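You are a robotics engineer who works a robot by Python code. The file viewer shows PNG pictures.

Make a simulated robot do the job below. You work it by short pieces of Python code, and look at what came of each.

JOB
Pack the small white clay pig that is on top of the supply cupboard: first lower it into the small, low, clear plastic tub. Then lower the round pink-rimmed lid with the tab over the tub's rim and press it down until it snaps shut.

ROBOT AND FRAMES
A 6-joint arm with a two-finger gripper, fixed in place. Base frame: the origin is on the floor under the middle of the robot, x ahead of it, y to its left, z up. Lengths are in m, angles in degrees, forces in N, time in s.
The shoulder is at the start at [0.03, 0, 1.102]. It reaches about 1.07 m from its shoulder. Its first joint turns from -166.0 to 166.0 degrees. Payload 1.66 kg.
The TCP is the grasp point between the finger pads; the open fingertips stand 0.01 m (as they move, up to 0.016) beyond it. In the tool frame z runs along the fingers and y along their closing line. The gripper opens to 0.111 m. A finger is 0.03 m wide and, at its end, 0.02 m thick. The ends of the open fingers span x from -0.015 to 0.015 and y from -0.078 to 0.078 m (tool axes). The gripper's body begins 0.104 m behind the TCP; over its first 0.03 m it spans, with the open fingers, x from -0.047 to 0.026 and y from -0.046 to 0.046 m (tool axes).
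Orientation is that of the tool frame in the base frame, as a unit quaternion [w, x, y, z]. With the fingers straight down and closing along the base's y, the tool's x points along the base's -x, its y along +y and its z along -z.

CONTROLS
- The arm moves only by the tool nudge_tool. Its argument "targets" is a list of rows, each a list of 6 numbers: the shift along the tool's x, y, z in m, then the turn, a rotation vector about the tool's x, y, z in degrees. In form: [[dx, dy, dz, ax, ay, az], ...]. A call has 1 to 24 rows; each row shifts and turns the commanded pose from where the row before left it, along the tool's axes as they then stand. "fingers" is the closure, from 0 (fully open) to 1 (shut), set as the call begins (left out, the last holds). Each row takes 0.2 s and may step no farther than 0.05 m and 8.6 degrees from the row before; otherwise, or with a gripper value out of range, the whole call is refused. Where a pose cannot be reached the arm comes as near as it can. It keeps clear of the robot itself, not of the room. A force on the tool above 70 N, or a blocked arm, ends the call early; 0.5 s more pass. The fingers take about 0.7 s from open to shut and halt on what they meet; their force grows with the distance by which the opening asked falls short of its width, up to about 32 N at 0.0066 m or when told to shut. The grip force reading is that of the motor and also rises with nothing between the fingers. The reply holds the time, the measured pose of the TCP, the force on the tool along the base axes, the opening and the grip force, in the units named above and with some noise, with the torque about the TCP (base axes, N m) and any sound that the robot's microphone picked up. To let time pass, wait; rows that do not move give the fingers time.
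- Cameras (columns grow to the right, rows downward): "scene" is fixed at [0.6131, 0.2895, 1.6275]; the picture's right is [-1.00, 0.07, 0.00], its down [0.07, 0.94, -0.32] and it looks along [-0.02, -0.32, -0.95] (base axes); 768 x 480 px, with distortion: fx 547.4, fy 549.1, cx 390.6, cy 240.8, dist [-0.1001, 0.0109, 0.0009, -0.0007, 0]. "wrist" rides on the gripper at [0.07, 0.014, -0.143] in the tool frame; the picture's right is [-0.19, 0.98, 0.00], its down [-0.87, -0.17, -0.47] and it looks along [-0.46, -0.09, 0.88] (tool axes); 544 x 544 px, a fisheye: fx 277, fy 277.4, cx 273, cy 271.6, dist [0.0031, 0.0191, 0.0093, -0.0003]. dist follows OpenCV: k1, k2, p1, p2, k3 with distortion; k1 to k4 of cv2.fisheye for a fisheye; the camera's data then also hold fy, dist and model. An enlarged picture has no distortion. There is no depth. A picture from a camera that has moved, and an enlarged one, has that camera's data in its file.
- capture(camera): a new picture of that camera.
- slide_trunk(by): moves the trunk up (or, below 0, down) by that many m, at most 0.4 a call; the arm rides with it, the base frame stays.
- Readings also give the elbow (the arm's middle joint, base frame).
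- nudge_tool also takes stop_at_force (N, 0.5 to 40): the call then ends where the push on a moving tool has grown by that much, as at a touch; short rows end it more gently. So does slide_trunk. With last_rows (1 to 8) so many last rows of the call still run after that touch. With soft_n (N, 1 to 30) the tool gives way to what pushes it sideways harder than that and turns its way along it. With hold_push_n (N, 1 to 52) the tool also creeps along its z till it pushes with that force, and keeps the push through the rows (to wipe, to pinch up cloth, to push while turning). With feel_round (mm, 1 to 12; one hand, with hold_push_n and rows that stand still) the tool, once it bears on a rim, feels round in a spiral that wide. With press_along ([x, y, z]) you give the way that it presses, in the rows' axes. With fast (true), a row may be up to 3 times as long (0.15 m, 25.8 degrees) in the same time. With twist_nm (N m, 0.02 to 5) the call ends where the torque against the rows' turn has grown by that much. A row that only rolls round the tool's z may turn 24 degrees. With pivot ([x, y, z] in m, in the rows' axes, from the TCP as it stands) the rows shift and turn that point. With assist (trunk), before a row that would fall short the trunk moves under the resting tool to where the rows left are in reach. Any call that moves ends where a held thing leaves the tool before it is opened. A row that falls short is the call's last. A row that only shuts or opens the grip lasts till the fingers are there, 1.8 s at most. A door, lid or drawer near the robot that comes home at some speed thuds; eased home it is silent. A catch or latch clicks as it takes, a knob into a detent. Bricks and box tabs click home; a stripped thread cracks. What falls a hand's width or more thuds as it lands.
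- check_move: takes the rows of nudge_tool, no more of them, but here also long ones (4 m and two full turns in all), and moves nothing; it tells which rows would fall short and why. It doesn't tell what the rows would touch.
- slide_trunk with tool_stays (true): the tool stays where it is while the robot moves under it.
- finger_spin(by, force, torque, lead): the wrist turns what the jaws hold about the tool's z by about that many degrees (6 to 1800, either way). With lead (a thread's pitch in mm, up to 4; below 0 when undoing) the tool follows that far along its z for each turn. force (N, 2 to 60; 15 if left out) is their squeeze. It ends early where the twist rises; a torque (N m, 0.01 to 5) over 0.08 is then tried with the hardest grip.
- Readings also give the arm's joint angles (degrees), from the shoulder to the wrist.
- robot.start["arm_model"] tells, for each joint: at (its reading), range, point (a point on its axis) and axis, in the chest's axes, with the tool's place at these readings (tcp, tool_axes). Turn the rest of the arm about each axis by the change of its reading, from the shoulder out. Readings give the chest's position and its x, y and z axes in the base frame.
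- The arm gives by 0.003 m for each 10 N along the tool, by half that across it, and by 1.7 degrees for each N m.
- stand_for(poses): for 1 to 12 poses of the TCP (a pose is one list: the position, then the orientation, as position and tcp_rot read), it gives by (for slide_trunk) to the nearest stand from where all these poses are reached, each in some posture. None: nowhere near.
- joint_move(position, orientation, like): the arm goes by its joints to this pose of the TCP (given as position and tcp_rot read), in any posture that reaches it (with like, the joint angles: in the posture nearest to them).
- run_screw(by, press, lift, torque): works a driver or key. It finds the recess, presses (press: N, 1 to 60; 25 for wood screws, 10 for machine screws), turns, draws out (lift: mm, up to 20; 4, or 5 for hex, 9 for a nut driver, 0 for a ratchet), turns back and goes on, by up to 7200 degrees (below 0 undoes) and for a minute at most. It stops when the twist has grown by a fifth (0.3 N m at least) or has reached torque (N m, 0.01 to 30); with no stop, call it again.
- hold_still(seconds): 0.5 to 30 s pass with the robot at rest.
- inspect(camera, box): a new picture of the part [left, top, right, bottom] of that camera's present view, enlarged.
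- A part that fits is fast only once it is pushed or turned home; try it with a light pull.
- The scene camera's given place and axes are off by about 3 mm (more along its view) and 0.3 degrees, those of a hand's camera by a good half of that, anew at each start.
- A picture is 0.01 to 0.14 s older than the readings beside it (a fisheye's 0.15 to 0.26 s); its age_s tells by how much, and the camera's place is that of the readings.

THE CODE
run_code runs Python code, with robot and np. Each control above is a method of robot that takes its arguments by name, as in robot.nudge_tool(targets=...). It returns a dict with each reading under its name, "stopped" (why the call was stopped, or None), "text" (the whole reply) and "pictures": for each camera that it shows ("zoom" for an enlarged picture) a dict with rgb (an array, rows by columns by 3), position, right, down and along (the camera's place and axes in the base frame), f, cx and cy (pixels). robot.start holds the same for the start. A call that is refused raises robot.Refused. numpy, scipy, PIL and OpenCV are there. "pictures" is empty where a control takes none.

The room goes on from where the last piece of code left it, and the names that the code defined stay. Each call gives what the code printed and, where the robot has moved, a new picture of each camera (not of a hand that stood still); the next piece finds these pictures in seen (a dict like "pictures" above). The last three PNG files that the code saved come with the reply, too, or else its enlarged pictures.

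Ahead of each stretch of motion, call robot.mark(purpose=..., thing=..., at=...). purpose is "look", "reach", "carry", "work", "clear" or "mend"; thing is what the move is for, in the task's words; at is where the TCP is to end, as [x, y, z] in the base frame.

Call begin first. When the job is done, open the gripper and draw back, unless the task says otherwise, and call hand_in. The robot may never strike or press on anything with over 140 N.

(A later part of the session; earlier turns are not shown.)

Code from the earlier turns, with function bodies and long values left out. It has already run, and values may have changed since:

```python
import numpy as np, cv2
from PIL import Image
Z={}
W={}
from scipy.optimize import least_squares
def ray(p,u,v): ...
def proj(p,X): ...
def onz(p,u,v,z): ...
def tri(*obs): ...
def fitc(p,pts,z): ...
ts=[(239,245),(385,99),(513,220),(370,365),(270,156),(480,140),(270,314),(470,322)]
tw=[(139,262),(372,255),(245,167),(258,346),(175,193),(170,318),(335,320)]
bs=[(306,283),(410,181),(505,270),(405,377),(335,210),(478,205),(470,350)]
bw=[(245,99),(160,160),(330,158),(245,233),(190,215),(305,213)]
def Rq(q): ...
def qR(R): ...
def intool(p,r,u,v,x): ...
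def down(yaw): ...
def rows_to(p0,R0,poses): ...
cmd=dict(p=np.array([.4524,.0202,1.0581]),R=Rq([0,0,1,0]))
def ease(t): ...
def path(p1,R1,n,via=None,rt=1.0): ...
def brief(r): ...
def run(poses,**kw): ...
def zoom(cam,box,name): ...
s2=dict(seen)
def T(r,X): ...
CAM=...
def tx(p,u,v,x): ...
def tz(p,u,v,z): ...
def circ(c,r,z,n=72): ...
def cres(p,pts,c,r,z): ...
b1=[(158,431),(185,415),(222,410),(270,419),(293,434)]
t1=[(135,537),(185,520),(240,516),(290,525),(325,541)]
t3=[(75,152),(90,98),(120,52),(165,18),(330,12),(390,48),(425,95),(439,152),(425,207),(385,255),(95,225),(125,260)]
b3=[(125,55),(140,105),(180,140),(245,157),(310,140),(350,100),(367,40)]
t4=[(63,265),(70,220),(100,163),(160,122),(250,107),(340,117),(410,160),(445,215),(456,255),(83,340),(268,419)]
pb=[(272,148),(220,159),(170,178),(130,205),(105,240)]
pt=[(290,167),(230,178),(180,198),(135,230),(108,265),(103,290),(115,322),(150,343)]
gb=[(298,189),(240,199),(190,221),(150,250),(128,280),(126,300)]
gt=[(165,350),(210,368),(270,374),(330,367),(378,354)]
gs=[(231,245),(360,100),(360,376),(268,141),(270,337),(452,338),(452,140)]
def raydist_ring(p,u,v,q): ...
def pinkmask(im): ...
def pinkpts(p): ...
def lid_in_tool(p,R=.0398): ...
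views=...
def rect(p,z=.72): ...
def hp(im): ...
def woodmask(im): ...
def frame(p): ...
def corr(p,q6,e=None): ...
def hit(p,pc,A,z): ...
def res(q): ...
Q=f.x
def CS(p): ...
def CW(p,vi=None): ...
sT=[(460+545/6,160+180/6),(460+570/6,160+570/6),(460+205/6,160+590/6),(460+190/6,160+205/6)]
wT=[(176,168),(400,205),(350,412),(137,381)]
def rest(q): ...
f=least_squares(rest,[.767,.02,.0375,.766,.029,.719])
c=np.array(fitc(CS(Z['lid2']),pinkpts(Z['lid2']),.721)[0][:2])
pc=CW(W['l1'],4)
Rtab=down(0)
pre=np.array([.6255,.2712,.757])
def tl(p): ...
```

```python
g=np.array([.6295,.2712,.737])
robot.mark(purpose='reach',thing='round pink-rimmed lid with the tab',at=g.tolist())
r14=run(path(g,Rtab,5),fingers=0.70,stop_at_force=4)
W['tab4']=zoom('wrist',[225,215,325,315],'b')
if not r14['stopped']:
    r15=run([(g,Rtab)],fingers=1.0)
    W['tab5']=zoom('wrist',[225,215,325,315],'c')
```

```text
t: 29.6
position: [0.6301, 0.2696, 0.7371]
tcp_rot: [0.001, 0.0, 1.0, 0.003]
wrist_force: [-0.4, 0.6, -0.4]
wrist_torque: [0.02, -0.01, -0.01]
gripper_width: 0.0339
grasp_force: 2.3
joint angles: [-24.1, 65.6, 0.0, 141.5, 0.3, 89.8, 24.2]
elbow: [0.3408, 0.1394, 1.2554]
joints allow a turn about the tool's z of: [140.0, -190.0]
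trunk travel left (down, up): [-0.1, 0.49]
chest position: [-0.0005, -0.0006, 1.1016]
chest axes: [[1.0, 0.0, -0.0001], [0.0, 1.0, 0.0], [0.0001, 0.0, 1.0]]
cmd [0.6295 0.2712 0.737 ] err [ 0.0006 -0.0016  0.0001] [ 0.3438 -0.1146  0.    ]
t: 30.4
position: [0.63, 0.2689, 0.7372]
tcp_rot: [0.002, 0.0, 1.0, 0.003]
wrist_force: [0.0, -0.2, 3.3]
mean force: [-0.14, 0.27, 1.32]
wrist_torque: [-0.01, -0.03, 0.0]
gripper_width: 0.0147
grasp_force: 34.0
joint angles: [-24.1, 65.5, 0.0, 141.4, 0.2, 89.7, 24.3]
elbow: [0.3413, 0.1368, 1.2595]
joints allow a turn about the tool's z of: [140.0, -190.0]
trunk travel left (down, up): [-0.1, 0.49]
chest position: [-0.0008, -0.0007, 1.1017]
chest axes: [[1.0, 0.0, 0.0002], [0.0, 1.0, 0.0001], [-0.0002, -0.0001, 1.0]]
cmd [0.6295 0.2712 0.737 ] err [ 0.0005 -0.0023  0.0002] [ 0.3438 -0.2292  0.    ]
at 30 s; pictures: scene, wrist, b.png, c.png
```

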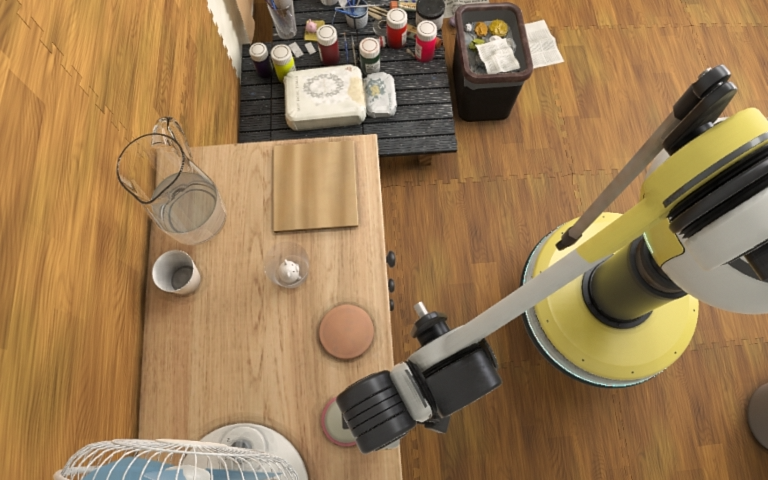

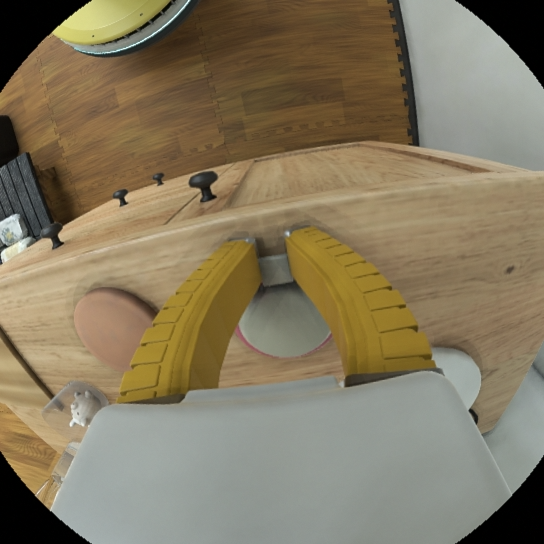

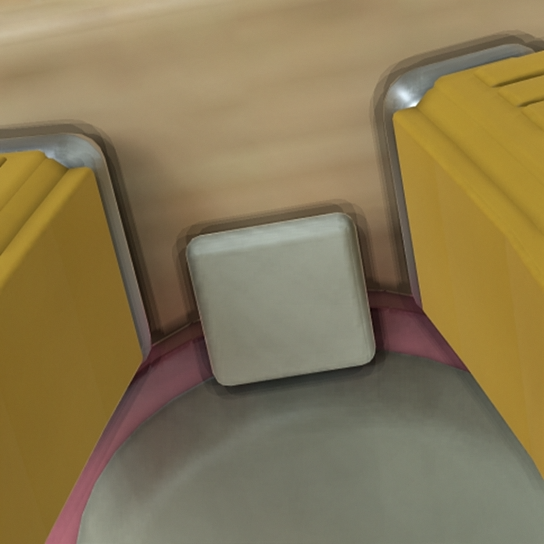

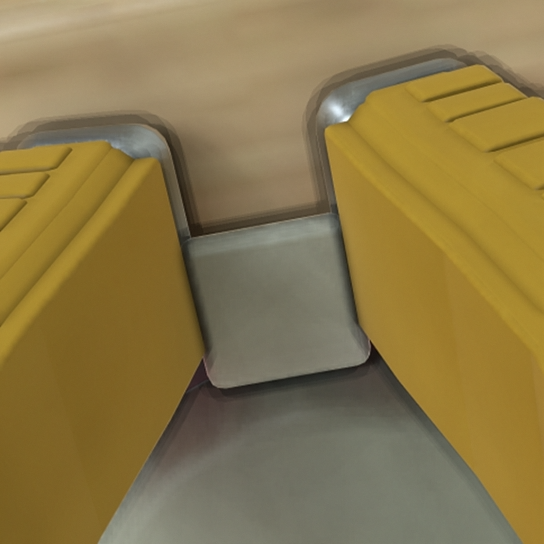

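```python
W['h0']=zoom('wrist',[215,240,355,380],'a')
g=cmd['p']+[0,0,.015]
robot.mark(purpose='carry',thing='round pink-rimmed lid with the tab',at=g.tolist())
r16=run(path(g,Rtab,3))
W['h1']=zoom('wrist',[215,240,355,380],'b')
```

```text
t: 31.5
position: [0.629, 0.2706, 0.7537]
tcp_rot: [0.001, 0.0, 1.0, 0.003]
wrist_force: [0.3, 0.6, 0.0]
wrist_torque: [0.04, 0.0, -0.02]
gripper_width: 0.014
grasp_force: 33.7
joint angles: [-24.2, 63.6, 0.0, 140.4, 0.3, 89.8, 24.3]
elbow: [0.3365, 0.1352, 1.2701]
joints allow a turn about the tool's z of: [140.0, -190.0]
trunk travel left (down, up): [-0.1, 0.49]
chest position: [-0.0007, -0.0006, 1.1016]
chest axes: [[1.0, 0.0, 0.0001], [0.0, 1.0, 0.0], [-0.0001, 0.0, 1.0]]
cmd [0.6295 0.2712 0.752 ] err [-0.0005 -0.0006  0.0017] [ 0.3438 -0.1146  0.    ]
at 31 s; pictures: scene, wrist, a.png, b.png
```

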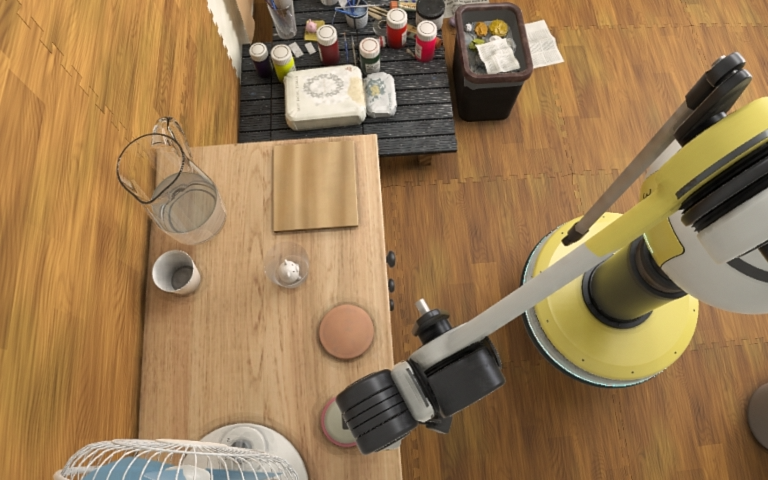

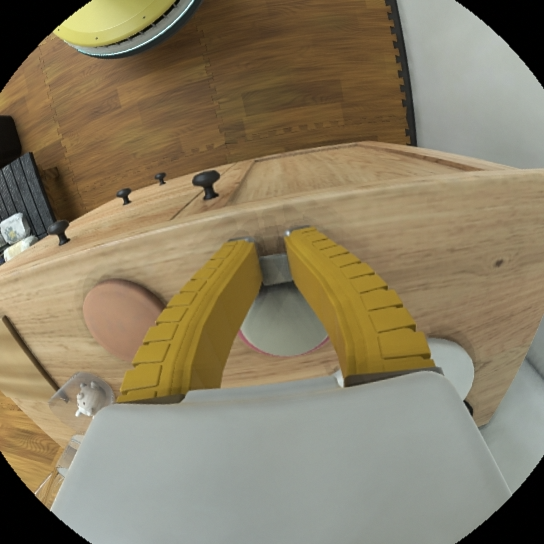

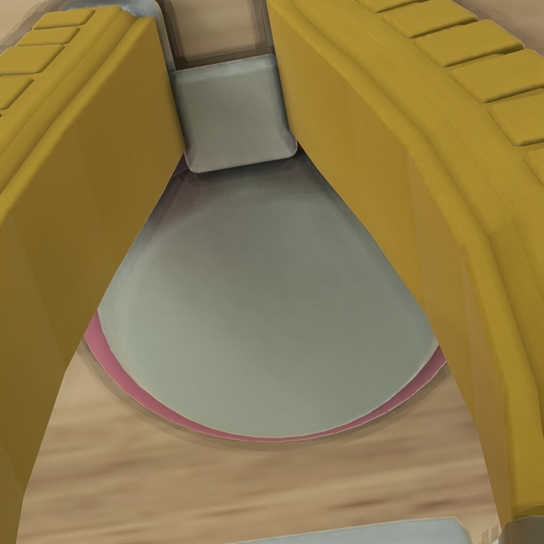

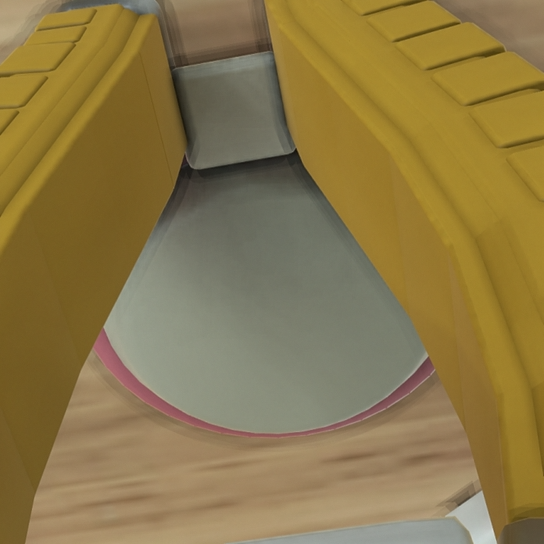

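```python
tub=np.array([.7648,.0204]);Rp=down(50)
LT=np.array([-.053,0,.0195])
hov=np.array([*tub,.768+.010])-Rp.apply(LT)
P=path(hov,Rp,14,via=[[.635,.25,.815],hov+[-.02,.04,.025]])
rows=np.array(rows_to(cmd['p'],cmd['R'],P));print(hov,np.linalg.norm(rows[:,:3],axis=1).max(),np.linalg.norm(rows[:,3:],axis=1).max())
print(robot.check_move(targets=rows.tolist())['text'])
robot.mark(purpose='carry',thing='round pink-rimmed lid with the tab',at=hov.tolist())
r17=run(P)
W['h2']=zoom('wrist',[215,240,355,380],'a')
Z['h2']=zoom('scene',[248,225,328,305],'b')
```

```text
[ 0.7307 -0.0202  0.7975] 0.043924280542771 5.320699708454813
every row is in reach
t: 34.5
position: [0.7292, -0.022, 0.7979]
tcp_rot: [0.001, -0.42, 0.908, -0.001]
wrist_force: [0.1, -0.2, 0.2]
wrist_torque: [0.0, -0.01, -0.01]
gripper_width: 0.014
grasp_force: 34.2
joint angles: [1.8, 63.5, 0.0, 130.0, 0.0, 89.9, -51.3]
elbow: [0.3659, -0.0101, 1.2683]
joints allow a turn about the tool's z of: [220.0, -120.0]
trunk travel left (down, up): [-0.1, 0.49]
chest position: [-0.0007, -0.0005, 1.1016]
chest axes: [[1.0, 0.0, 0.0001], [0.0, 1.0, -0.0001], [-0.0001, 0.0001, 1.0]]
cmd [ 0.7307 -0.0202  0.7975] err [-0.0015 -0.0018  0.0004] [-0.0554 -0.1522 -0.3537]
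at 35 s; pictures: scene, wrist, a.png, b.png
```

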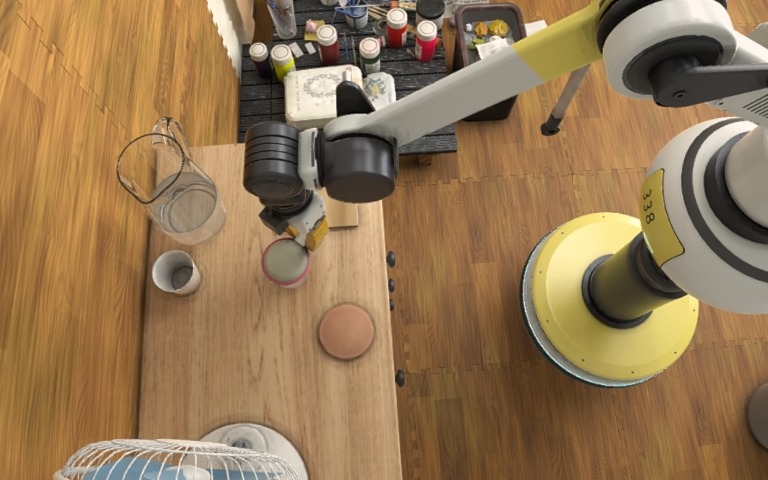

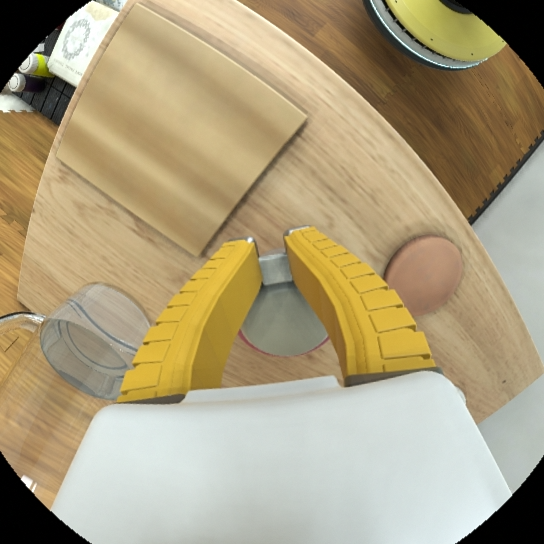

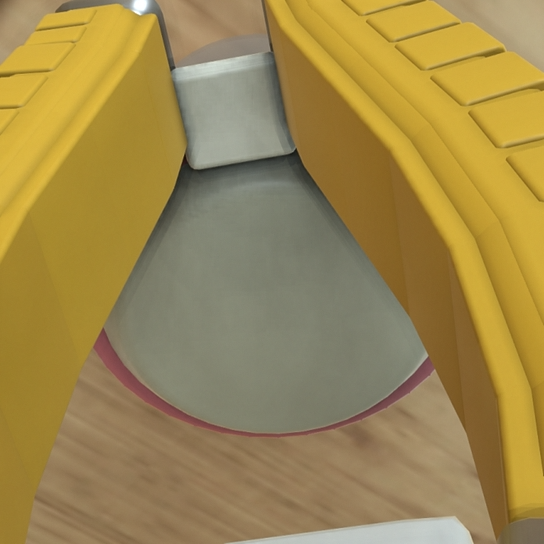

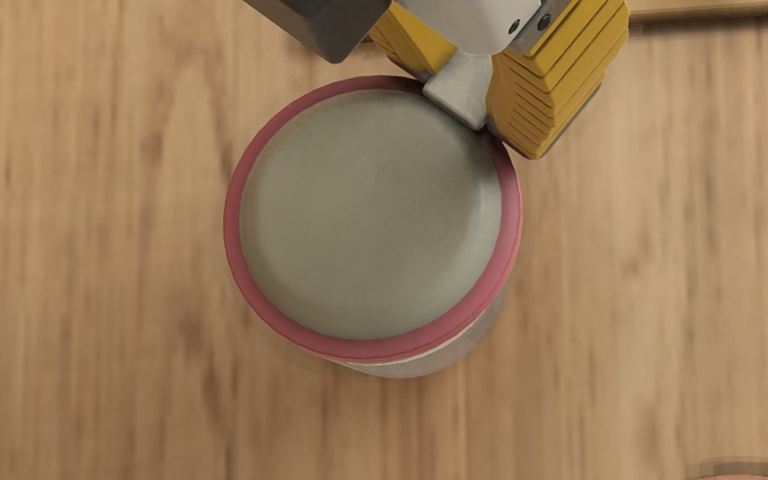

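```python
from scipy.ndimage import map_coordinates, gaussian_filter
def edge_ring(p,c,r,z,w=.003,n=90):
    im=p['rgb'].astype(float);ch=gaussian_filter(im[...,2]/(im[...,0]+1)*200,1.0);pts=[]
    rs=np.linspace(r-w,r+w,61)
    for a in np.linspace(0,2*np.pi,n,endpoint=False):
        prof=0
        for da in np.linspace(-.03,.03,7):
            uv=proj(p,np.stack([c[0]+rs*np.cos(a+da),c[1]+rs*np.sin(a+da),np.full(61,z)],1));prof=prof+map_coordinates(ch,[uv[:,1],uv[:,0]],order=1)
        k=np.argmin(np.gradient(prof));pts.append(proj(p,[c[0]+rs[k]*np.cos(a),c[1]+rs[k]*np.sin(a),z])[0])
    return np.array(pts)
def fitr(p,pts,z):
    Pn=np.array([onz(p,u,v,z) for u,v in pts])[:,:2]
    r=least_squares(lambda q:np.linalg.norm(Pn-q[:2],axis=1)-q[2],[*Pn.mean(0),.038],loss='cauchy',f_scale=.0002);return r.x,np.median(np.abs(r.fun))
pt5=CS(Z['t5']);E=edge_ring(pt5,tub,.0375,.7677)
tf=fitr(pt5,E,.7677);print('tub',tf,fitr(CS(Z['tub']),edge_ring(CS(Z['tub']),tub,.0375,.7677),.7677))
im=Z['t5']['rgb'].copy()
for u,v in E: cv2.circle(im,(int(round(u)),int(round(v))),1,(0,0,255),-1)
Image.fromarray(im).save('a.png')
ph=CS(Z['h2']);h=pinkpts(Z['h2'])
for z in (.779,.7803,.782): print('lid',z,fitr(ph,h,z))
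print('lid on table',fitr(CS(Z['lid2']),pinkpts(Z['lid2']),.7208))
gp=[(240,215),(255,158),(290,119),(350,92),(400,90),(502,205),(490,255),(455,305),(410,330),(360,340),(300,322),(260,278)]
print('grey',fitr(ph,gp,.785),fitr(CS(Z['lid2']),gs,.7255))
print('tool',lid_in_tool(W['h2']),lid_in_tool(W['h0']))
```

```text
tub (array([0.764 , 0.0204, 0.038 ]), np.float64(0.00015031453252816948)) (array([0.7639, 0.0206, 0.0381]), np.float64(0.0001645976304510792))
lid 0.779 (array([0.7608, 0.0209, 0.0376]), np.float64(5.558317616496944e-05))
lid 0.7803 (array([0.7605, 0.0213, 0.0376]), np.float64(5.55281514900037e-05))
lid 0.782 (array([0.7602, 0.0218, 0.0375]), np.float64(5.5456336591513944e-05))
lid on table (array([0.679 , 0.2715, 0.0397]), np.float64(4.1423338335358495e-05))
grey (array([0.7624, 0.0203, 0.0351]), np.float64(0.00018667888094362275)) (array([0.6795, 0.2712, 0.0352]), np.float64(0.00019983988137093484))
tool (array([-0.0593,  0.0014,  0.0213]), np.float64(0.002189571263288455)) (array([-0.0569,  0.0012,  0.0175]), np.float64(0.0034575379421209196))
at 35 s; pictures: a.png
```

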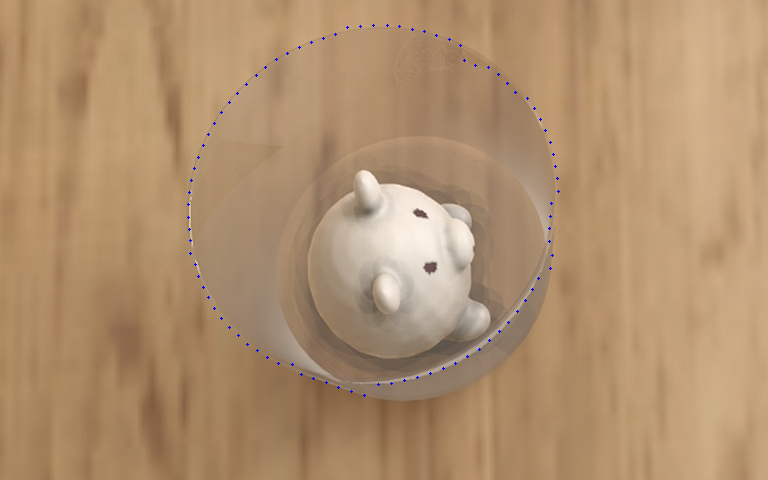

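```python
def pink_ring(p,c,z,n=90):
    im=p['rgb'].astype(float);ch=gaussian_filter((im[...,2]-im[...,1])/(im.sum(2)+1)*300+ (im[...,0]-im[...,1])/(im.sum(2)+1)*150,.8);po=[];pi=[]
    rs=np.linspace(.030,.045,151)
    for a in np.linspace(0,2*np.pi,n,endpoint=False):
        uv=proj(p,np.stack([c[0]+rs*np.cos(a),c[1]+rs*np.sin(a),np.full(151,z)],1));pr=map_coordinates(ch,[uv[:,1],uv[:,0]],order=1);g_=np.gradient(pr)
        if pr.max()<10: continue
        po.append(uv[np.argmin(g_)]);pi.append(uv[np.argmax(g_)])
    return np.array(po),np.array(pi)
po,pi_=pink_ring(ph,[.7625,.0203],.7803)
print(fitr(ph,po,.7803),fitr(ph,pi_,.785))
pl0=CS(Z['lid2']);a0,b0=pink_ring(pl0,[.679,.2715],.7208);print(fitr(pl0,a0,.7208),fitr(pl0,b0,.7255))
im=Z['h2']['rgb'].copy()
for u,v in np.vstack([po,pi_]): cv2.circle(im,(int(round(u)),int(round(v))),1,(0,0,255),-1)
Image.fromarray(im).save('a.png')
```

```text
(array([0.7626, 0.0203, 0.0404]), np.float64(0.00013212321411872063)) (array([0.7626, 0.0205, 0.0352]), np.float64(4.078967745835965e-05))
(array([0.6793, 0.2712, 0.0402]), np.float64(5.119318706335585e-05)) (array([0.6792, 0.2713, 0.0352]), np.float64(4.60267727000474e-05))
at 35 s; pictures: a.png
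```

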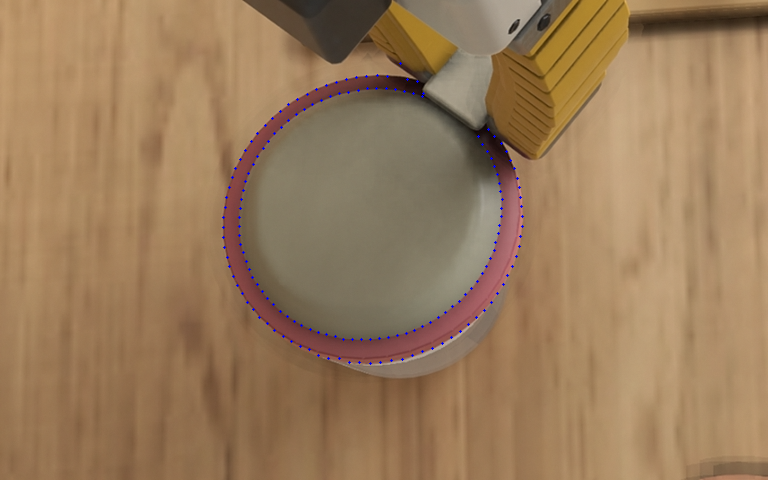

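```python
g=cmd['p']+[.0010,0,-.007]
robot.mark(purpose='carry',thing='round pink-rimmed lid with the tab',at=g.tolist())
r18=run(path(g,Rp,3),stop_at_force=3)
def lidfit(dz,name='a'):
    p=zoom('scene',[248,225,328,305],name);pc=CS(p)
    po,pi_=pink_ring(pc,[.764,.0204],.7803+dz);print('lid',fitr(pc,po,.7803+dz),fitr(pc,pi_,.785+dz));return p
Z['h3']=lidfit(-.007)
```

```text
t: 35.6
position: [0.73, -0.0223, 0.7897]
tcp_rot: [0.001, -0.423, 0.906, -0.001]
wrist_force: [-0.2, 0.7, -0.7]
wrist_torque: [-0.01, -0.03, -0.03]
gripper_width: 0.014
grasp_force: 34.1
joint angles: [1.8, 64.5, 0.0, 130.4, 0.0, 89.9, -51.8]
elbow: [0.3694, -0.0117, 1.264]
joints allow a turn about the tool's z of: [220.0, -120.0]
trunk travel left (down, up): [-0.1, 0.49]
chest position: [-0.0007, -0.0006, 1.1016]
chest axes: [[1.0, 0.0, 0.0001], [0.0, 1.0, 0.0], [-0.0001, 0.0, 1.0]]
cmd [ 0.7317 -0.0202  0.7905] err [-0.0017 -0.0021 -0.0008] [-0.0554 -0.1523  0.0546]
lid (array([0.7634, 0.0206, 0.0404]), np.float64(0.00017689004412357878)) (array([0.7633, 0.0208, 0.0352]), np.float64(5.3641190553642415e-05))
at 36 s; pictures: scene, wrist, a.png
```

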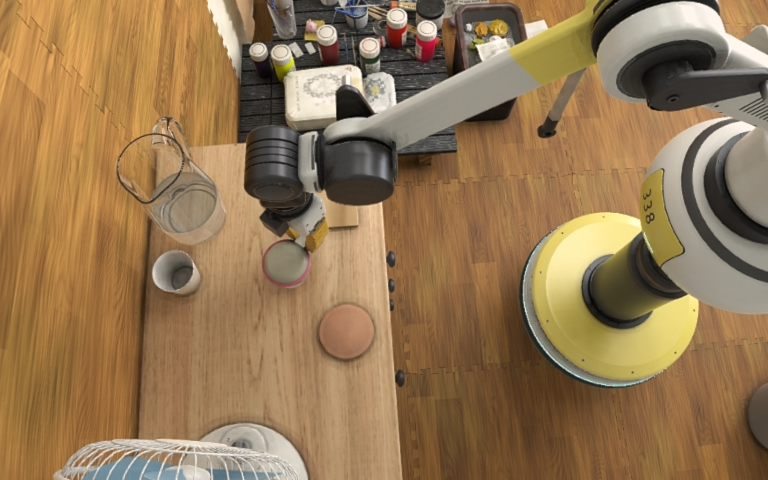

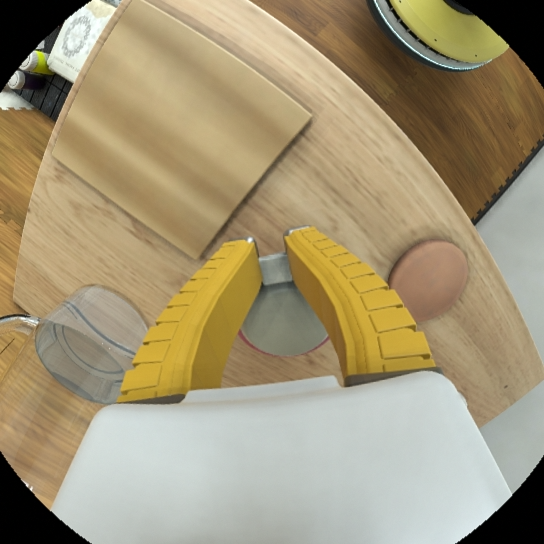

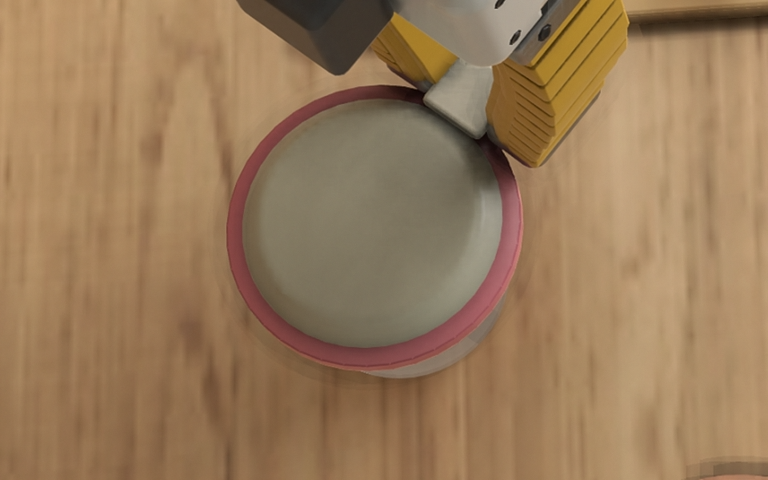

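```python
g0=cmd['p']+[.0007,-.0002,0]
robot.mark(purpose='carry',thing='round pink-rimmed lid with the tab',at=(g0-[0,0,.008]).tolist())
r19=run([(g0-[0,0,.001+.0013*i],Rp) for i in range(0,10)],stop_at_force=2)
dz=r19['position'][2]-.7975
Z['h4']=lidfit(dz);print(dz)
W['h4']=zoom('wrist',[215,240,355,380],'b')
```

```text
t: 37.7
position: [0.7304, -0.0233, 0.7835]
tcp_rot: [0.001, -0.423, 0.906, -0.001]
wrist_force: [-0.3, -0.1, 1.4]
wrist_torque: [0.0, -0.04, -0.02]
gripper_width: 0.014
grasp_force: 34.2
joint angles: [1.9, 65.1, 0.0, 130.9, 0.0, 89.9, -51.9]
elbow: [0.3679, -0.0096, 1.257]
joints allow a turn about the tool's z of: [220.0, -120.0]
trunk travel left (down, up): [-0.1, 0.49]
chest position: [-0.0007, -0.0006, 1.1016]
chest axes: [[1.0, 0.0, 0.0001], [0.0, 1.0, 0.0], [-0.0001, 0.0, 1.0]]
stopped in row 8: the force on the tool changed by as much as was asked; the commanded pose now lies on the row's line, as far along as the tool got
cmd [ 0.7304 -0.0233  0.7835] err [0. 0. 0.] [0. 0. 0.]
lid (array([0.7635, 0.0189, 0.0405]), np.float64(0.000144976779428891)) (array([0.7635, 0.019 , 0.0352]), np.float64(5.6553878965408255e-05))
-0.014000000000000012
at 38 s; pictures: scene, wrist, a.png, b.png
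```

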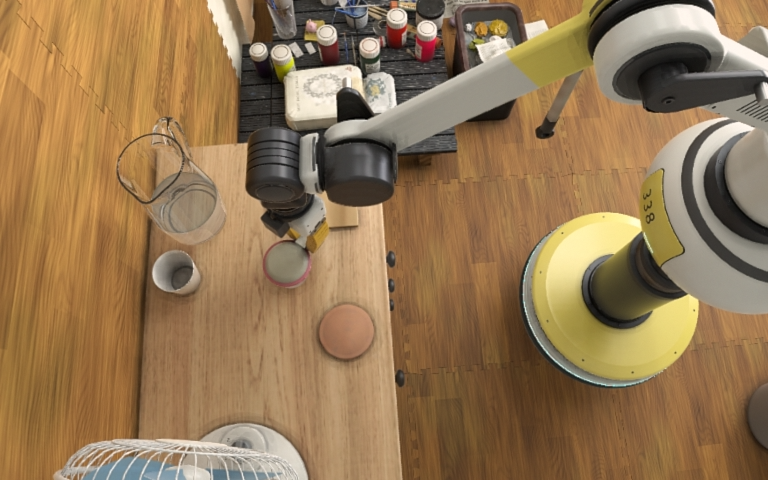

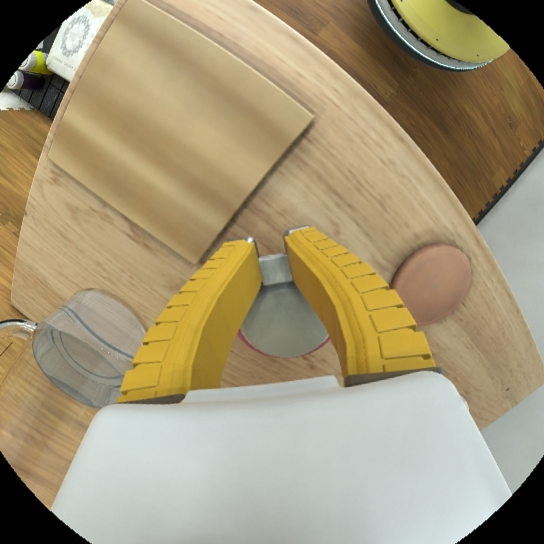

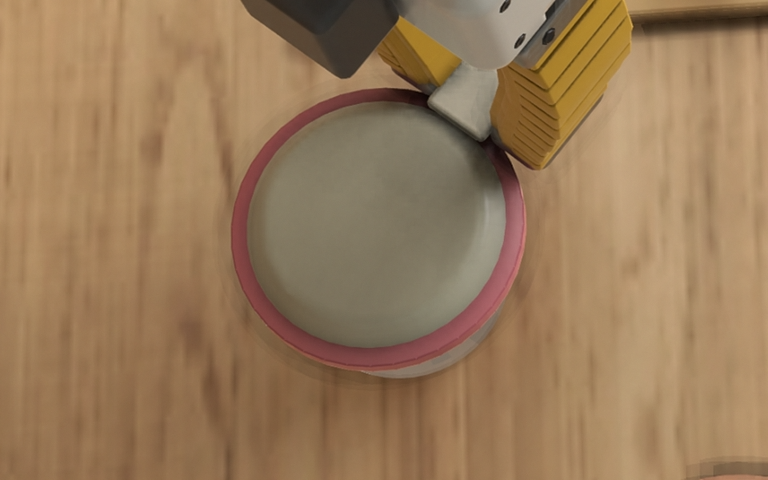

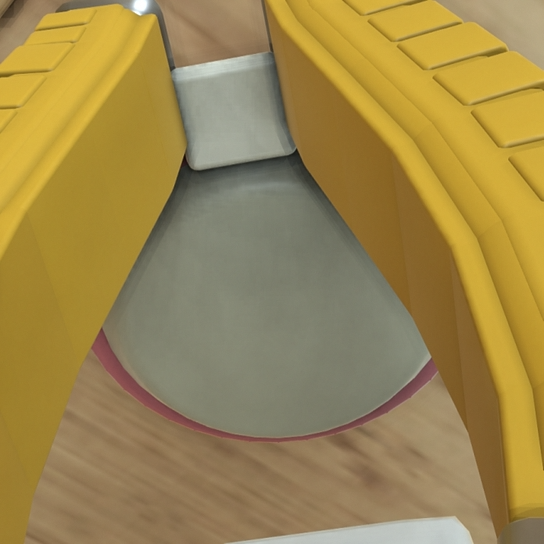

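```python
def prof(p,c,z,a0,a1,r0=.024,r1=.034):
    im=p['rgb'].astype(float);ch=im[...,2]/(im[...,0]+1);rs=np.linspace(r0,r1,201);o=0
    for a in np.radians(np.linspace(a0,a1,25)):
        uv=proj(p,np.stack([c[0]+rs*np.cos(a),c[1]+rs*np.sin(a),np.full(201,z)],1));o=o+map_coordinates(ch,[uv[:,1],uv[:,0]],order=1)
    return rs[np.argmin(np.gradient(gaussian_filter(o,3)))]
for nm in ('tub','h2','h3','h4'):
    print(nm,[round(prof(CS(Z[nm]),[.764,.0204],.7195,a,a+20,.0275,.033)*1000,2) for a in (75,100,125,150)])
Z['e4']=zoom('scene',[268,262,318,298],'a')
W['e4']=zoom('wrist',[235,222,315,302],'b')
```

```text
tub [np.float64(29.48), np.float64(29.29), np.float64(29.2), np.float64(29.12)]
h2 [np.float64(29.37), np.float64(29.2), np.float64(29.12), np.float64(29.29)]
h3 [np.float64(29.4), np.float64(29.2), np.float64(29.15), np.float64(29.32)]
h4 [np.float64(29.4), np.float64(29.23), np.float64(29.2), np.float64(29.34)]
at 38 s; pictures: a.png, b.png
```

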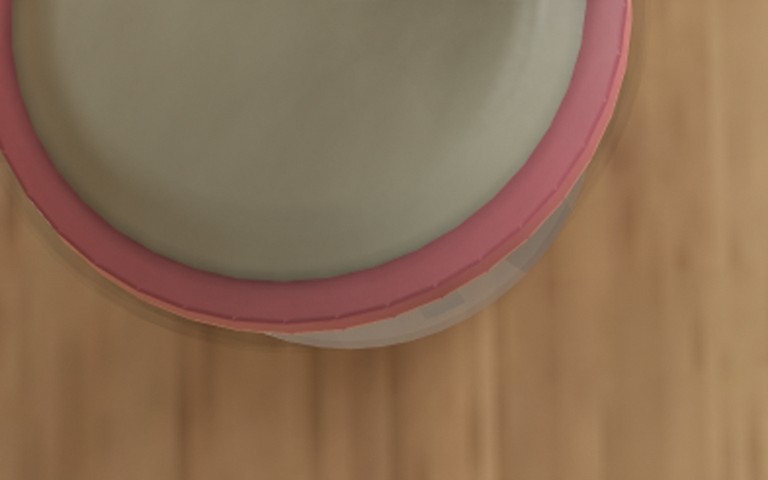

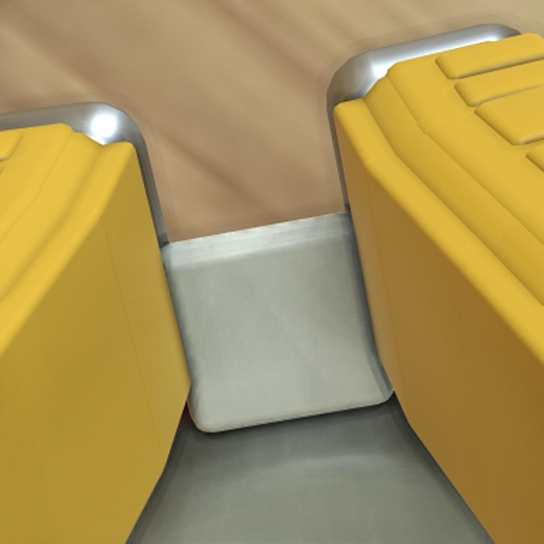

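```python
cmd['p']=np.array([g0[0],g0[1],.7835]);cmd['R']=Rp
g=cmd['p']+[.0008,.0010,0]
robot.mark(purpose='carry',thing='round pink-rimmed lid with the tab',at=g.tolist())
r20=run([(g,Rp)]*3)
Z['h5']=lidfit(-.013)
print([round(prof(CS(Z['h5']),[.764,.0204],.7195,a,a+20,.0275,.033)*1000,2) for a in (75,100,125,150)])
W['h5']=zoom('wrist',[215,240,355,380],'b')
```

```text
t: 38.4
position: [0.7323, -0.0215, 0.7841]
tcp_rot: [0.001, -0.423, 0.906, -0.001]
wrist_force: [0.7, 1.2, -0.3]
mean force: [0.16, -0.02, 0.29]
wrist_torque: [0.02, 0.02, 0.02]
gripper_width: 0.014
grasp_force: 34.1
joint angles: [1.8, 65.2, 0.0, 130.8, 0.0, 89.9, -51.8]
elbow: [0.3702, -0.0099, 1.2584]
joints allow a turn about the tool's z of: [220.0, -120.0]
trunk travel left (down, up): [-0.1, 0.49]
chest position: [-0.0006, -0.0006, 1.1016]
chest axes: [[1.0, 0.0, 0.0], [0.0, 1.0, 0.0], [0.0, 0.0, 1.0]]
cmd [ 0.7332 -0.0194  0.7835] err [-0.0009 -0.0021  0.0006] [-0.0554 -0.1523  0.0546]
lid (array([0.7644, 0.0203, 0.0404]), np.float64(0.00015576354412542848)) (array([0.7644, 0.0204, 0.0351]), np.float64(6.808483487419012e-05))
[np.float64(29.48), np.float64(29.26), np.float64(29.2), np.float64(29.34)]
at 38 s; pictures: scene, wrist, a.png, b.png
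```

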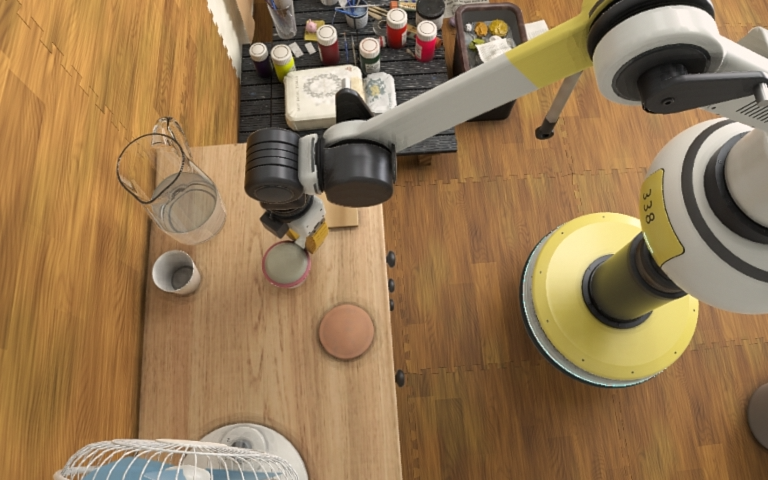

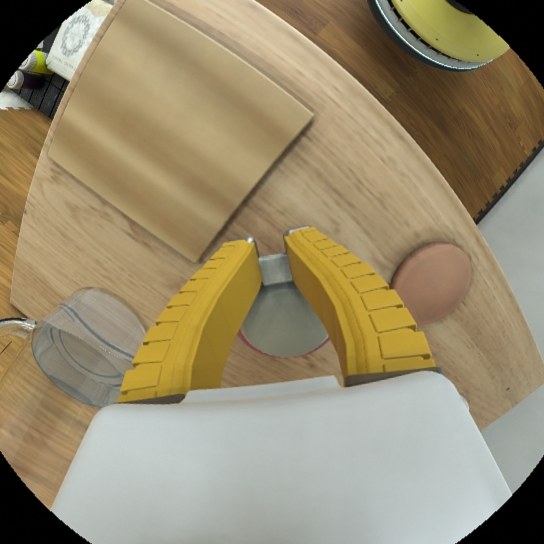

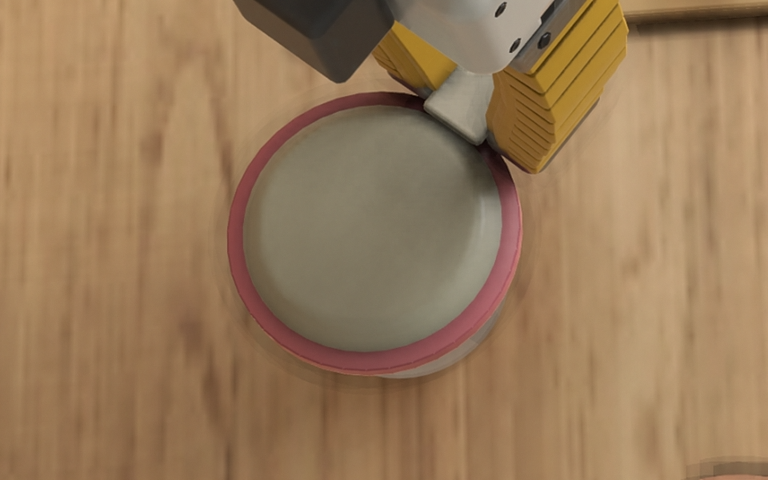

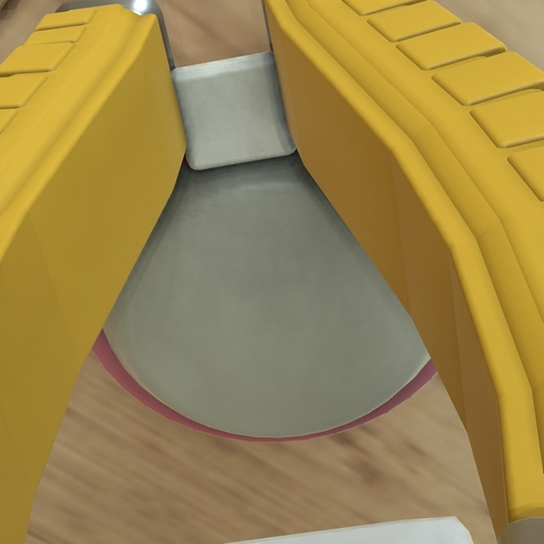

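```python
robot.mark(purpose='clear',thing='round pink-rimmed lid with the tab',at=(cmd['p']+[0,0,.02]).tolist())
r21=run([(cmd['p'],Rp)],fingers=0.72)
Z['h6']=lidfit(-.013,'a')
W['h6']=zoom('wrist',[215,240,355,380],'b')
```

```text
t: 39.2
position: [0.7323, -0.0216, 0.7841]
tcp_rot: [0.001, -0.423, 0.906, -0.001]
wrist_force: [0.2, 0.6, 0.2]
mean force: [-0.33, -0.07, 0.09]
wrist_torque: [-0.02, -0.01, 0.0]
gripper_width: 0.0318
grasp_force: 2.3
joint angles: [1.8, 65.2, 0.0, 130.8, 0.0, 89.9, -51.8]
elbow: [0.3702, -0.0099, 1.2584]
joints allow a turn about the tool's z of: [220.0, -120.0]
trunk travel left (down, up): [-0.1, 0.49]
chest position: [-0.0006, -0.0006, 1.1016]
chest axes: [[1.0, 0.0, 0.0], [0.0, 1.0, 0.0], [0.0, 0.0, 1.0]]
heard: snap
cmd [ 0.7332 -0.0194  0.7835] err [-0.0009 -0.0022  0.0006] [-0.0554 -0.1523  0.0546]
lid (array([0.7644, 0.0204, 0.0404]), np.float64(0.0001506050502955436)) (array([0.7643, 0.0205, 0.0351]), np.float64(4.20358452123161e-05))
at 39 s; pictures: scene, wrist, a.png, b.png
```

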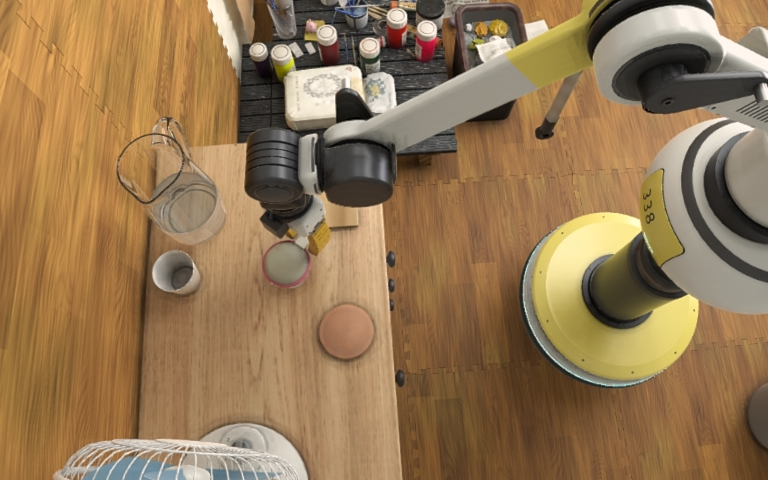

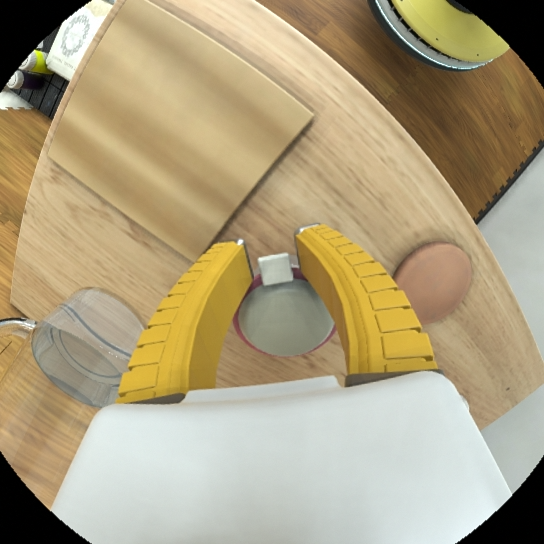

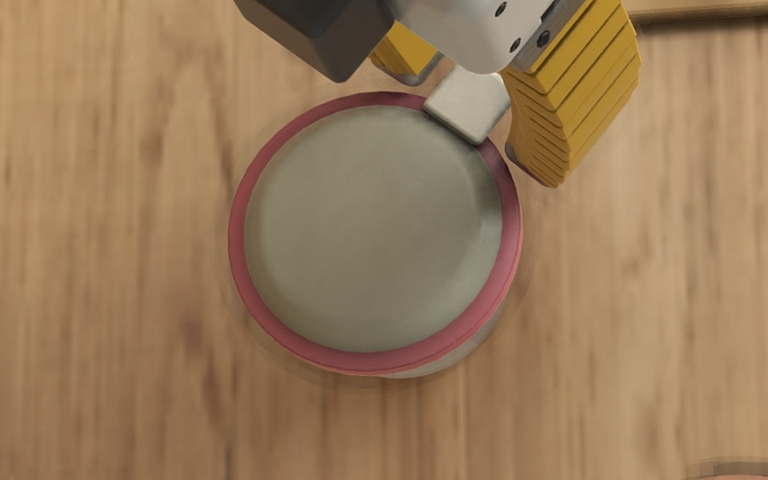

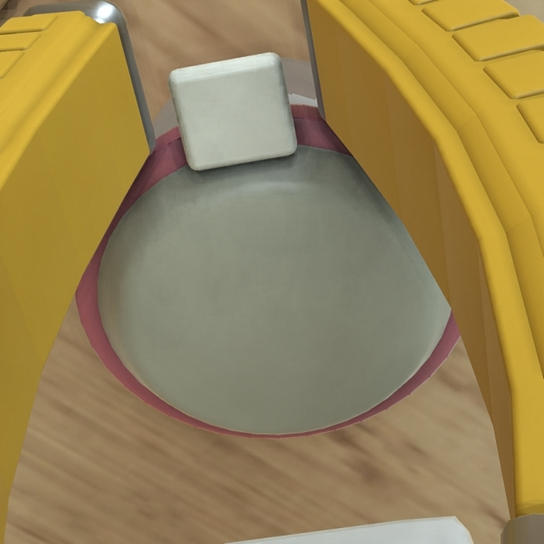

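```python
off=np.array([-.0010,-.0020,0])   # measured minus commanded
ctr=np.array([.7648,.0204,0])-off
hv=ctr+[0,0,.806]
robot.mark(purpose='reach',thing='round pink-rimmed lid with the tab',at=hv.tolist())
r22=run(path(hv,Rp,8,via=[cmd['p']+[0,0,.035],cmd['p']+[.008,.01,.03]]))
Z['h7']=zoom('scene',[248,225,328,305],'a')
W['h7']=zoom('wrist',[200,165,350,315],'b')
```

```text
t: 41.3
position: [0.7638, 0.0204, 0.806]
tcp_rot: [0.0, -0.423, 0.906, 0.0]
wrist_force: [-1.0, -0.1, 0.0]
wrist_torque: [-0.01, 0.0, 0.0]
gripper_width: 0.0318
grasp_force: 1.7
joint angles: [-1.5, 67.3, 0.0, 123.4, 0.0, 90.0, -48.5]
elbow: [0.3753, 0.0075, 1.2477]
joints allow a turn about the tool's z of: [220.0, -120.0]
trunk travel left (down, up): [-0.1, 0.49]
chest position: [-0.0006, -0.0006, 1.1016]
chest axes: [[1.0, 0.0, 0.0], [0.0, 1.0, 0.0], [0.0, 0.0, 1.0]]
cmd [0.7658 0.0224 0.806 ] err [-0.002 -0.002  0.   ] [0.     0.     0.0546]
at 41 s; pictures: scene, wrist, a.png, b.png
```

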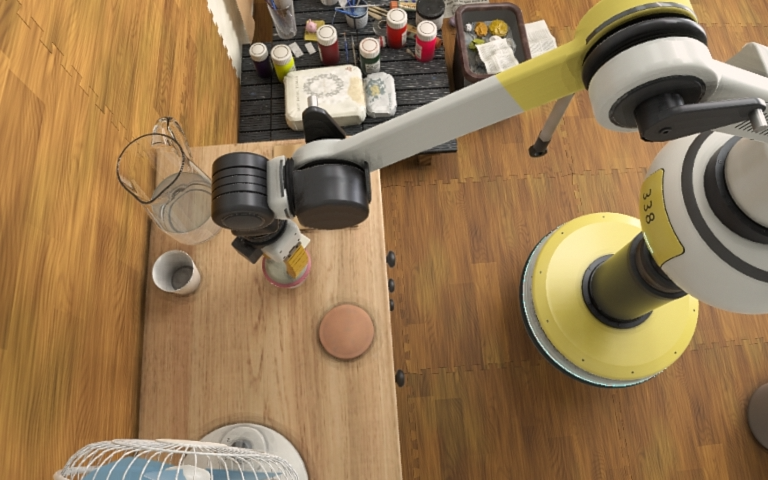

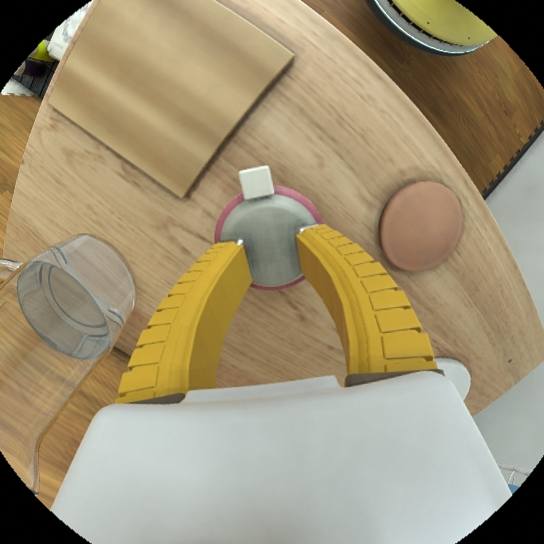

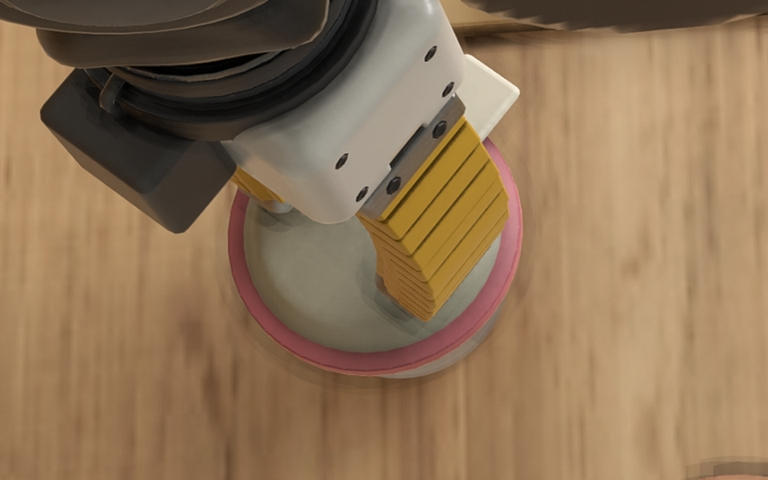

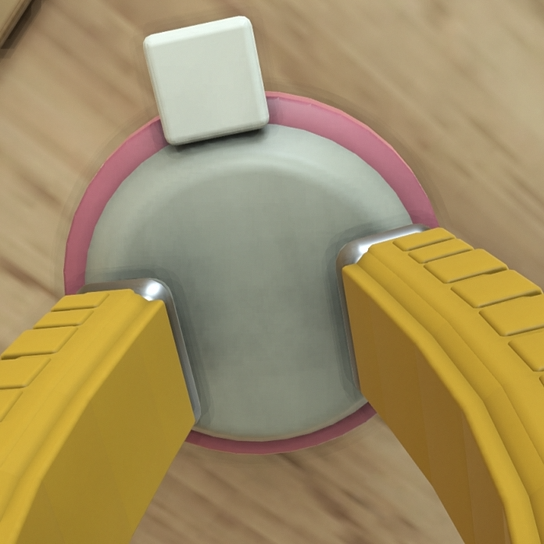

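```python
robot.mark(purpose='work',thing='round pink-rimmed lid with the tab',at=[.7645,.0204,.789])
p0=cmd['p'].copy()
r23=run([(p0-[0,0,d],Rp) for d in (.002,.005,.008,.0105,.0125,.0145,.0165,.0185)],fingers=1.0,stop_at_force=3)
Z['h8']=zoom('scene',[248,225,328,305],'a')
if r23['stopped']:
    r24=robot.nudge_tool(targets=[[0,0,0,0,0,0]]*7,hold_push_n=25);print(r24['text'])
    Z['h9']=zoom('scene',[248,225,328,305],'b')
    W['h9']=zoom('wrist',[200,165,350,315],'c')
```

```text
t: 43.4
position: [0.7648, 0.0206, 0.7927]
tcp_rot: [0.0, -0.423, 0.906, -0.001]
wrist_force: [1.2, 0.8, 2.0]
wrist_torque: [0.0, 0.05, -0.01]
gripper_width: 0.0
grasp_force: 26.2
joint angles: [-1.6, 68.9, 0.0, 124.3, 0.0, 89.9, -48.4]
elbow: [0.3769, 0.0109, 1.2342]
joints allow a turn about the tool's z of: [220.0, -120.0]
trunk travel left (down, up): [-0.1, 0.49]
chest position: [-0.0006, -0.0006, 1.1016]
chest axes: [[1.0, 0.0, 0.0], [0.0, 1.0, 0.0], [0.0, 0.0, 1.0]]
stopped in row 8: the force on the tool changed by as much as was asked; the commanded pose now lies on the row's line, as far along as the tool got
cmd [0.7648 0.0206 0.7927] err [0. 0. 0.] [0. 0. 0.]
t: 44.9
position: [0.7632, 0.0208, 0.789]
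tcp_rot: [0.001, -0.423, 0.906, -0.001]
wrist_force: [0.3, -0.2, 24.7]
mean force: [0.59, 0.61, 17.02]
wrist_torque: [-0.02, -0.01, 0.04]
gripper_width: 0.001
grasp_force: 26.0
joint angles: [-1.6, 69.6, 0.0, 124.5, 0.0, 90.0, -48.4]
elbow: [0.3825, 0.0104, 1.2332]
joints allow a turn about the tool's z of: [220.0, -120.0]
trunk travel left (down, up): [-0.1, 0.49]
chest position: [-0.0016, -0.0001, 1.1021]
chest axes: [[1.0, 0.0, 0.0018], [0.0, 1.0, 0.0], [-0.0018, 0.0, 1.0]]
at 45 s; pictures: scene, wrist, a.png, b.png, c.png
```

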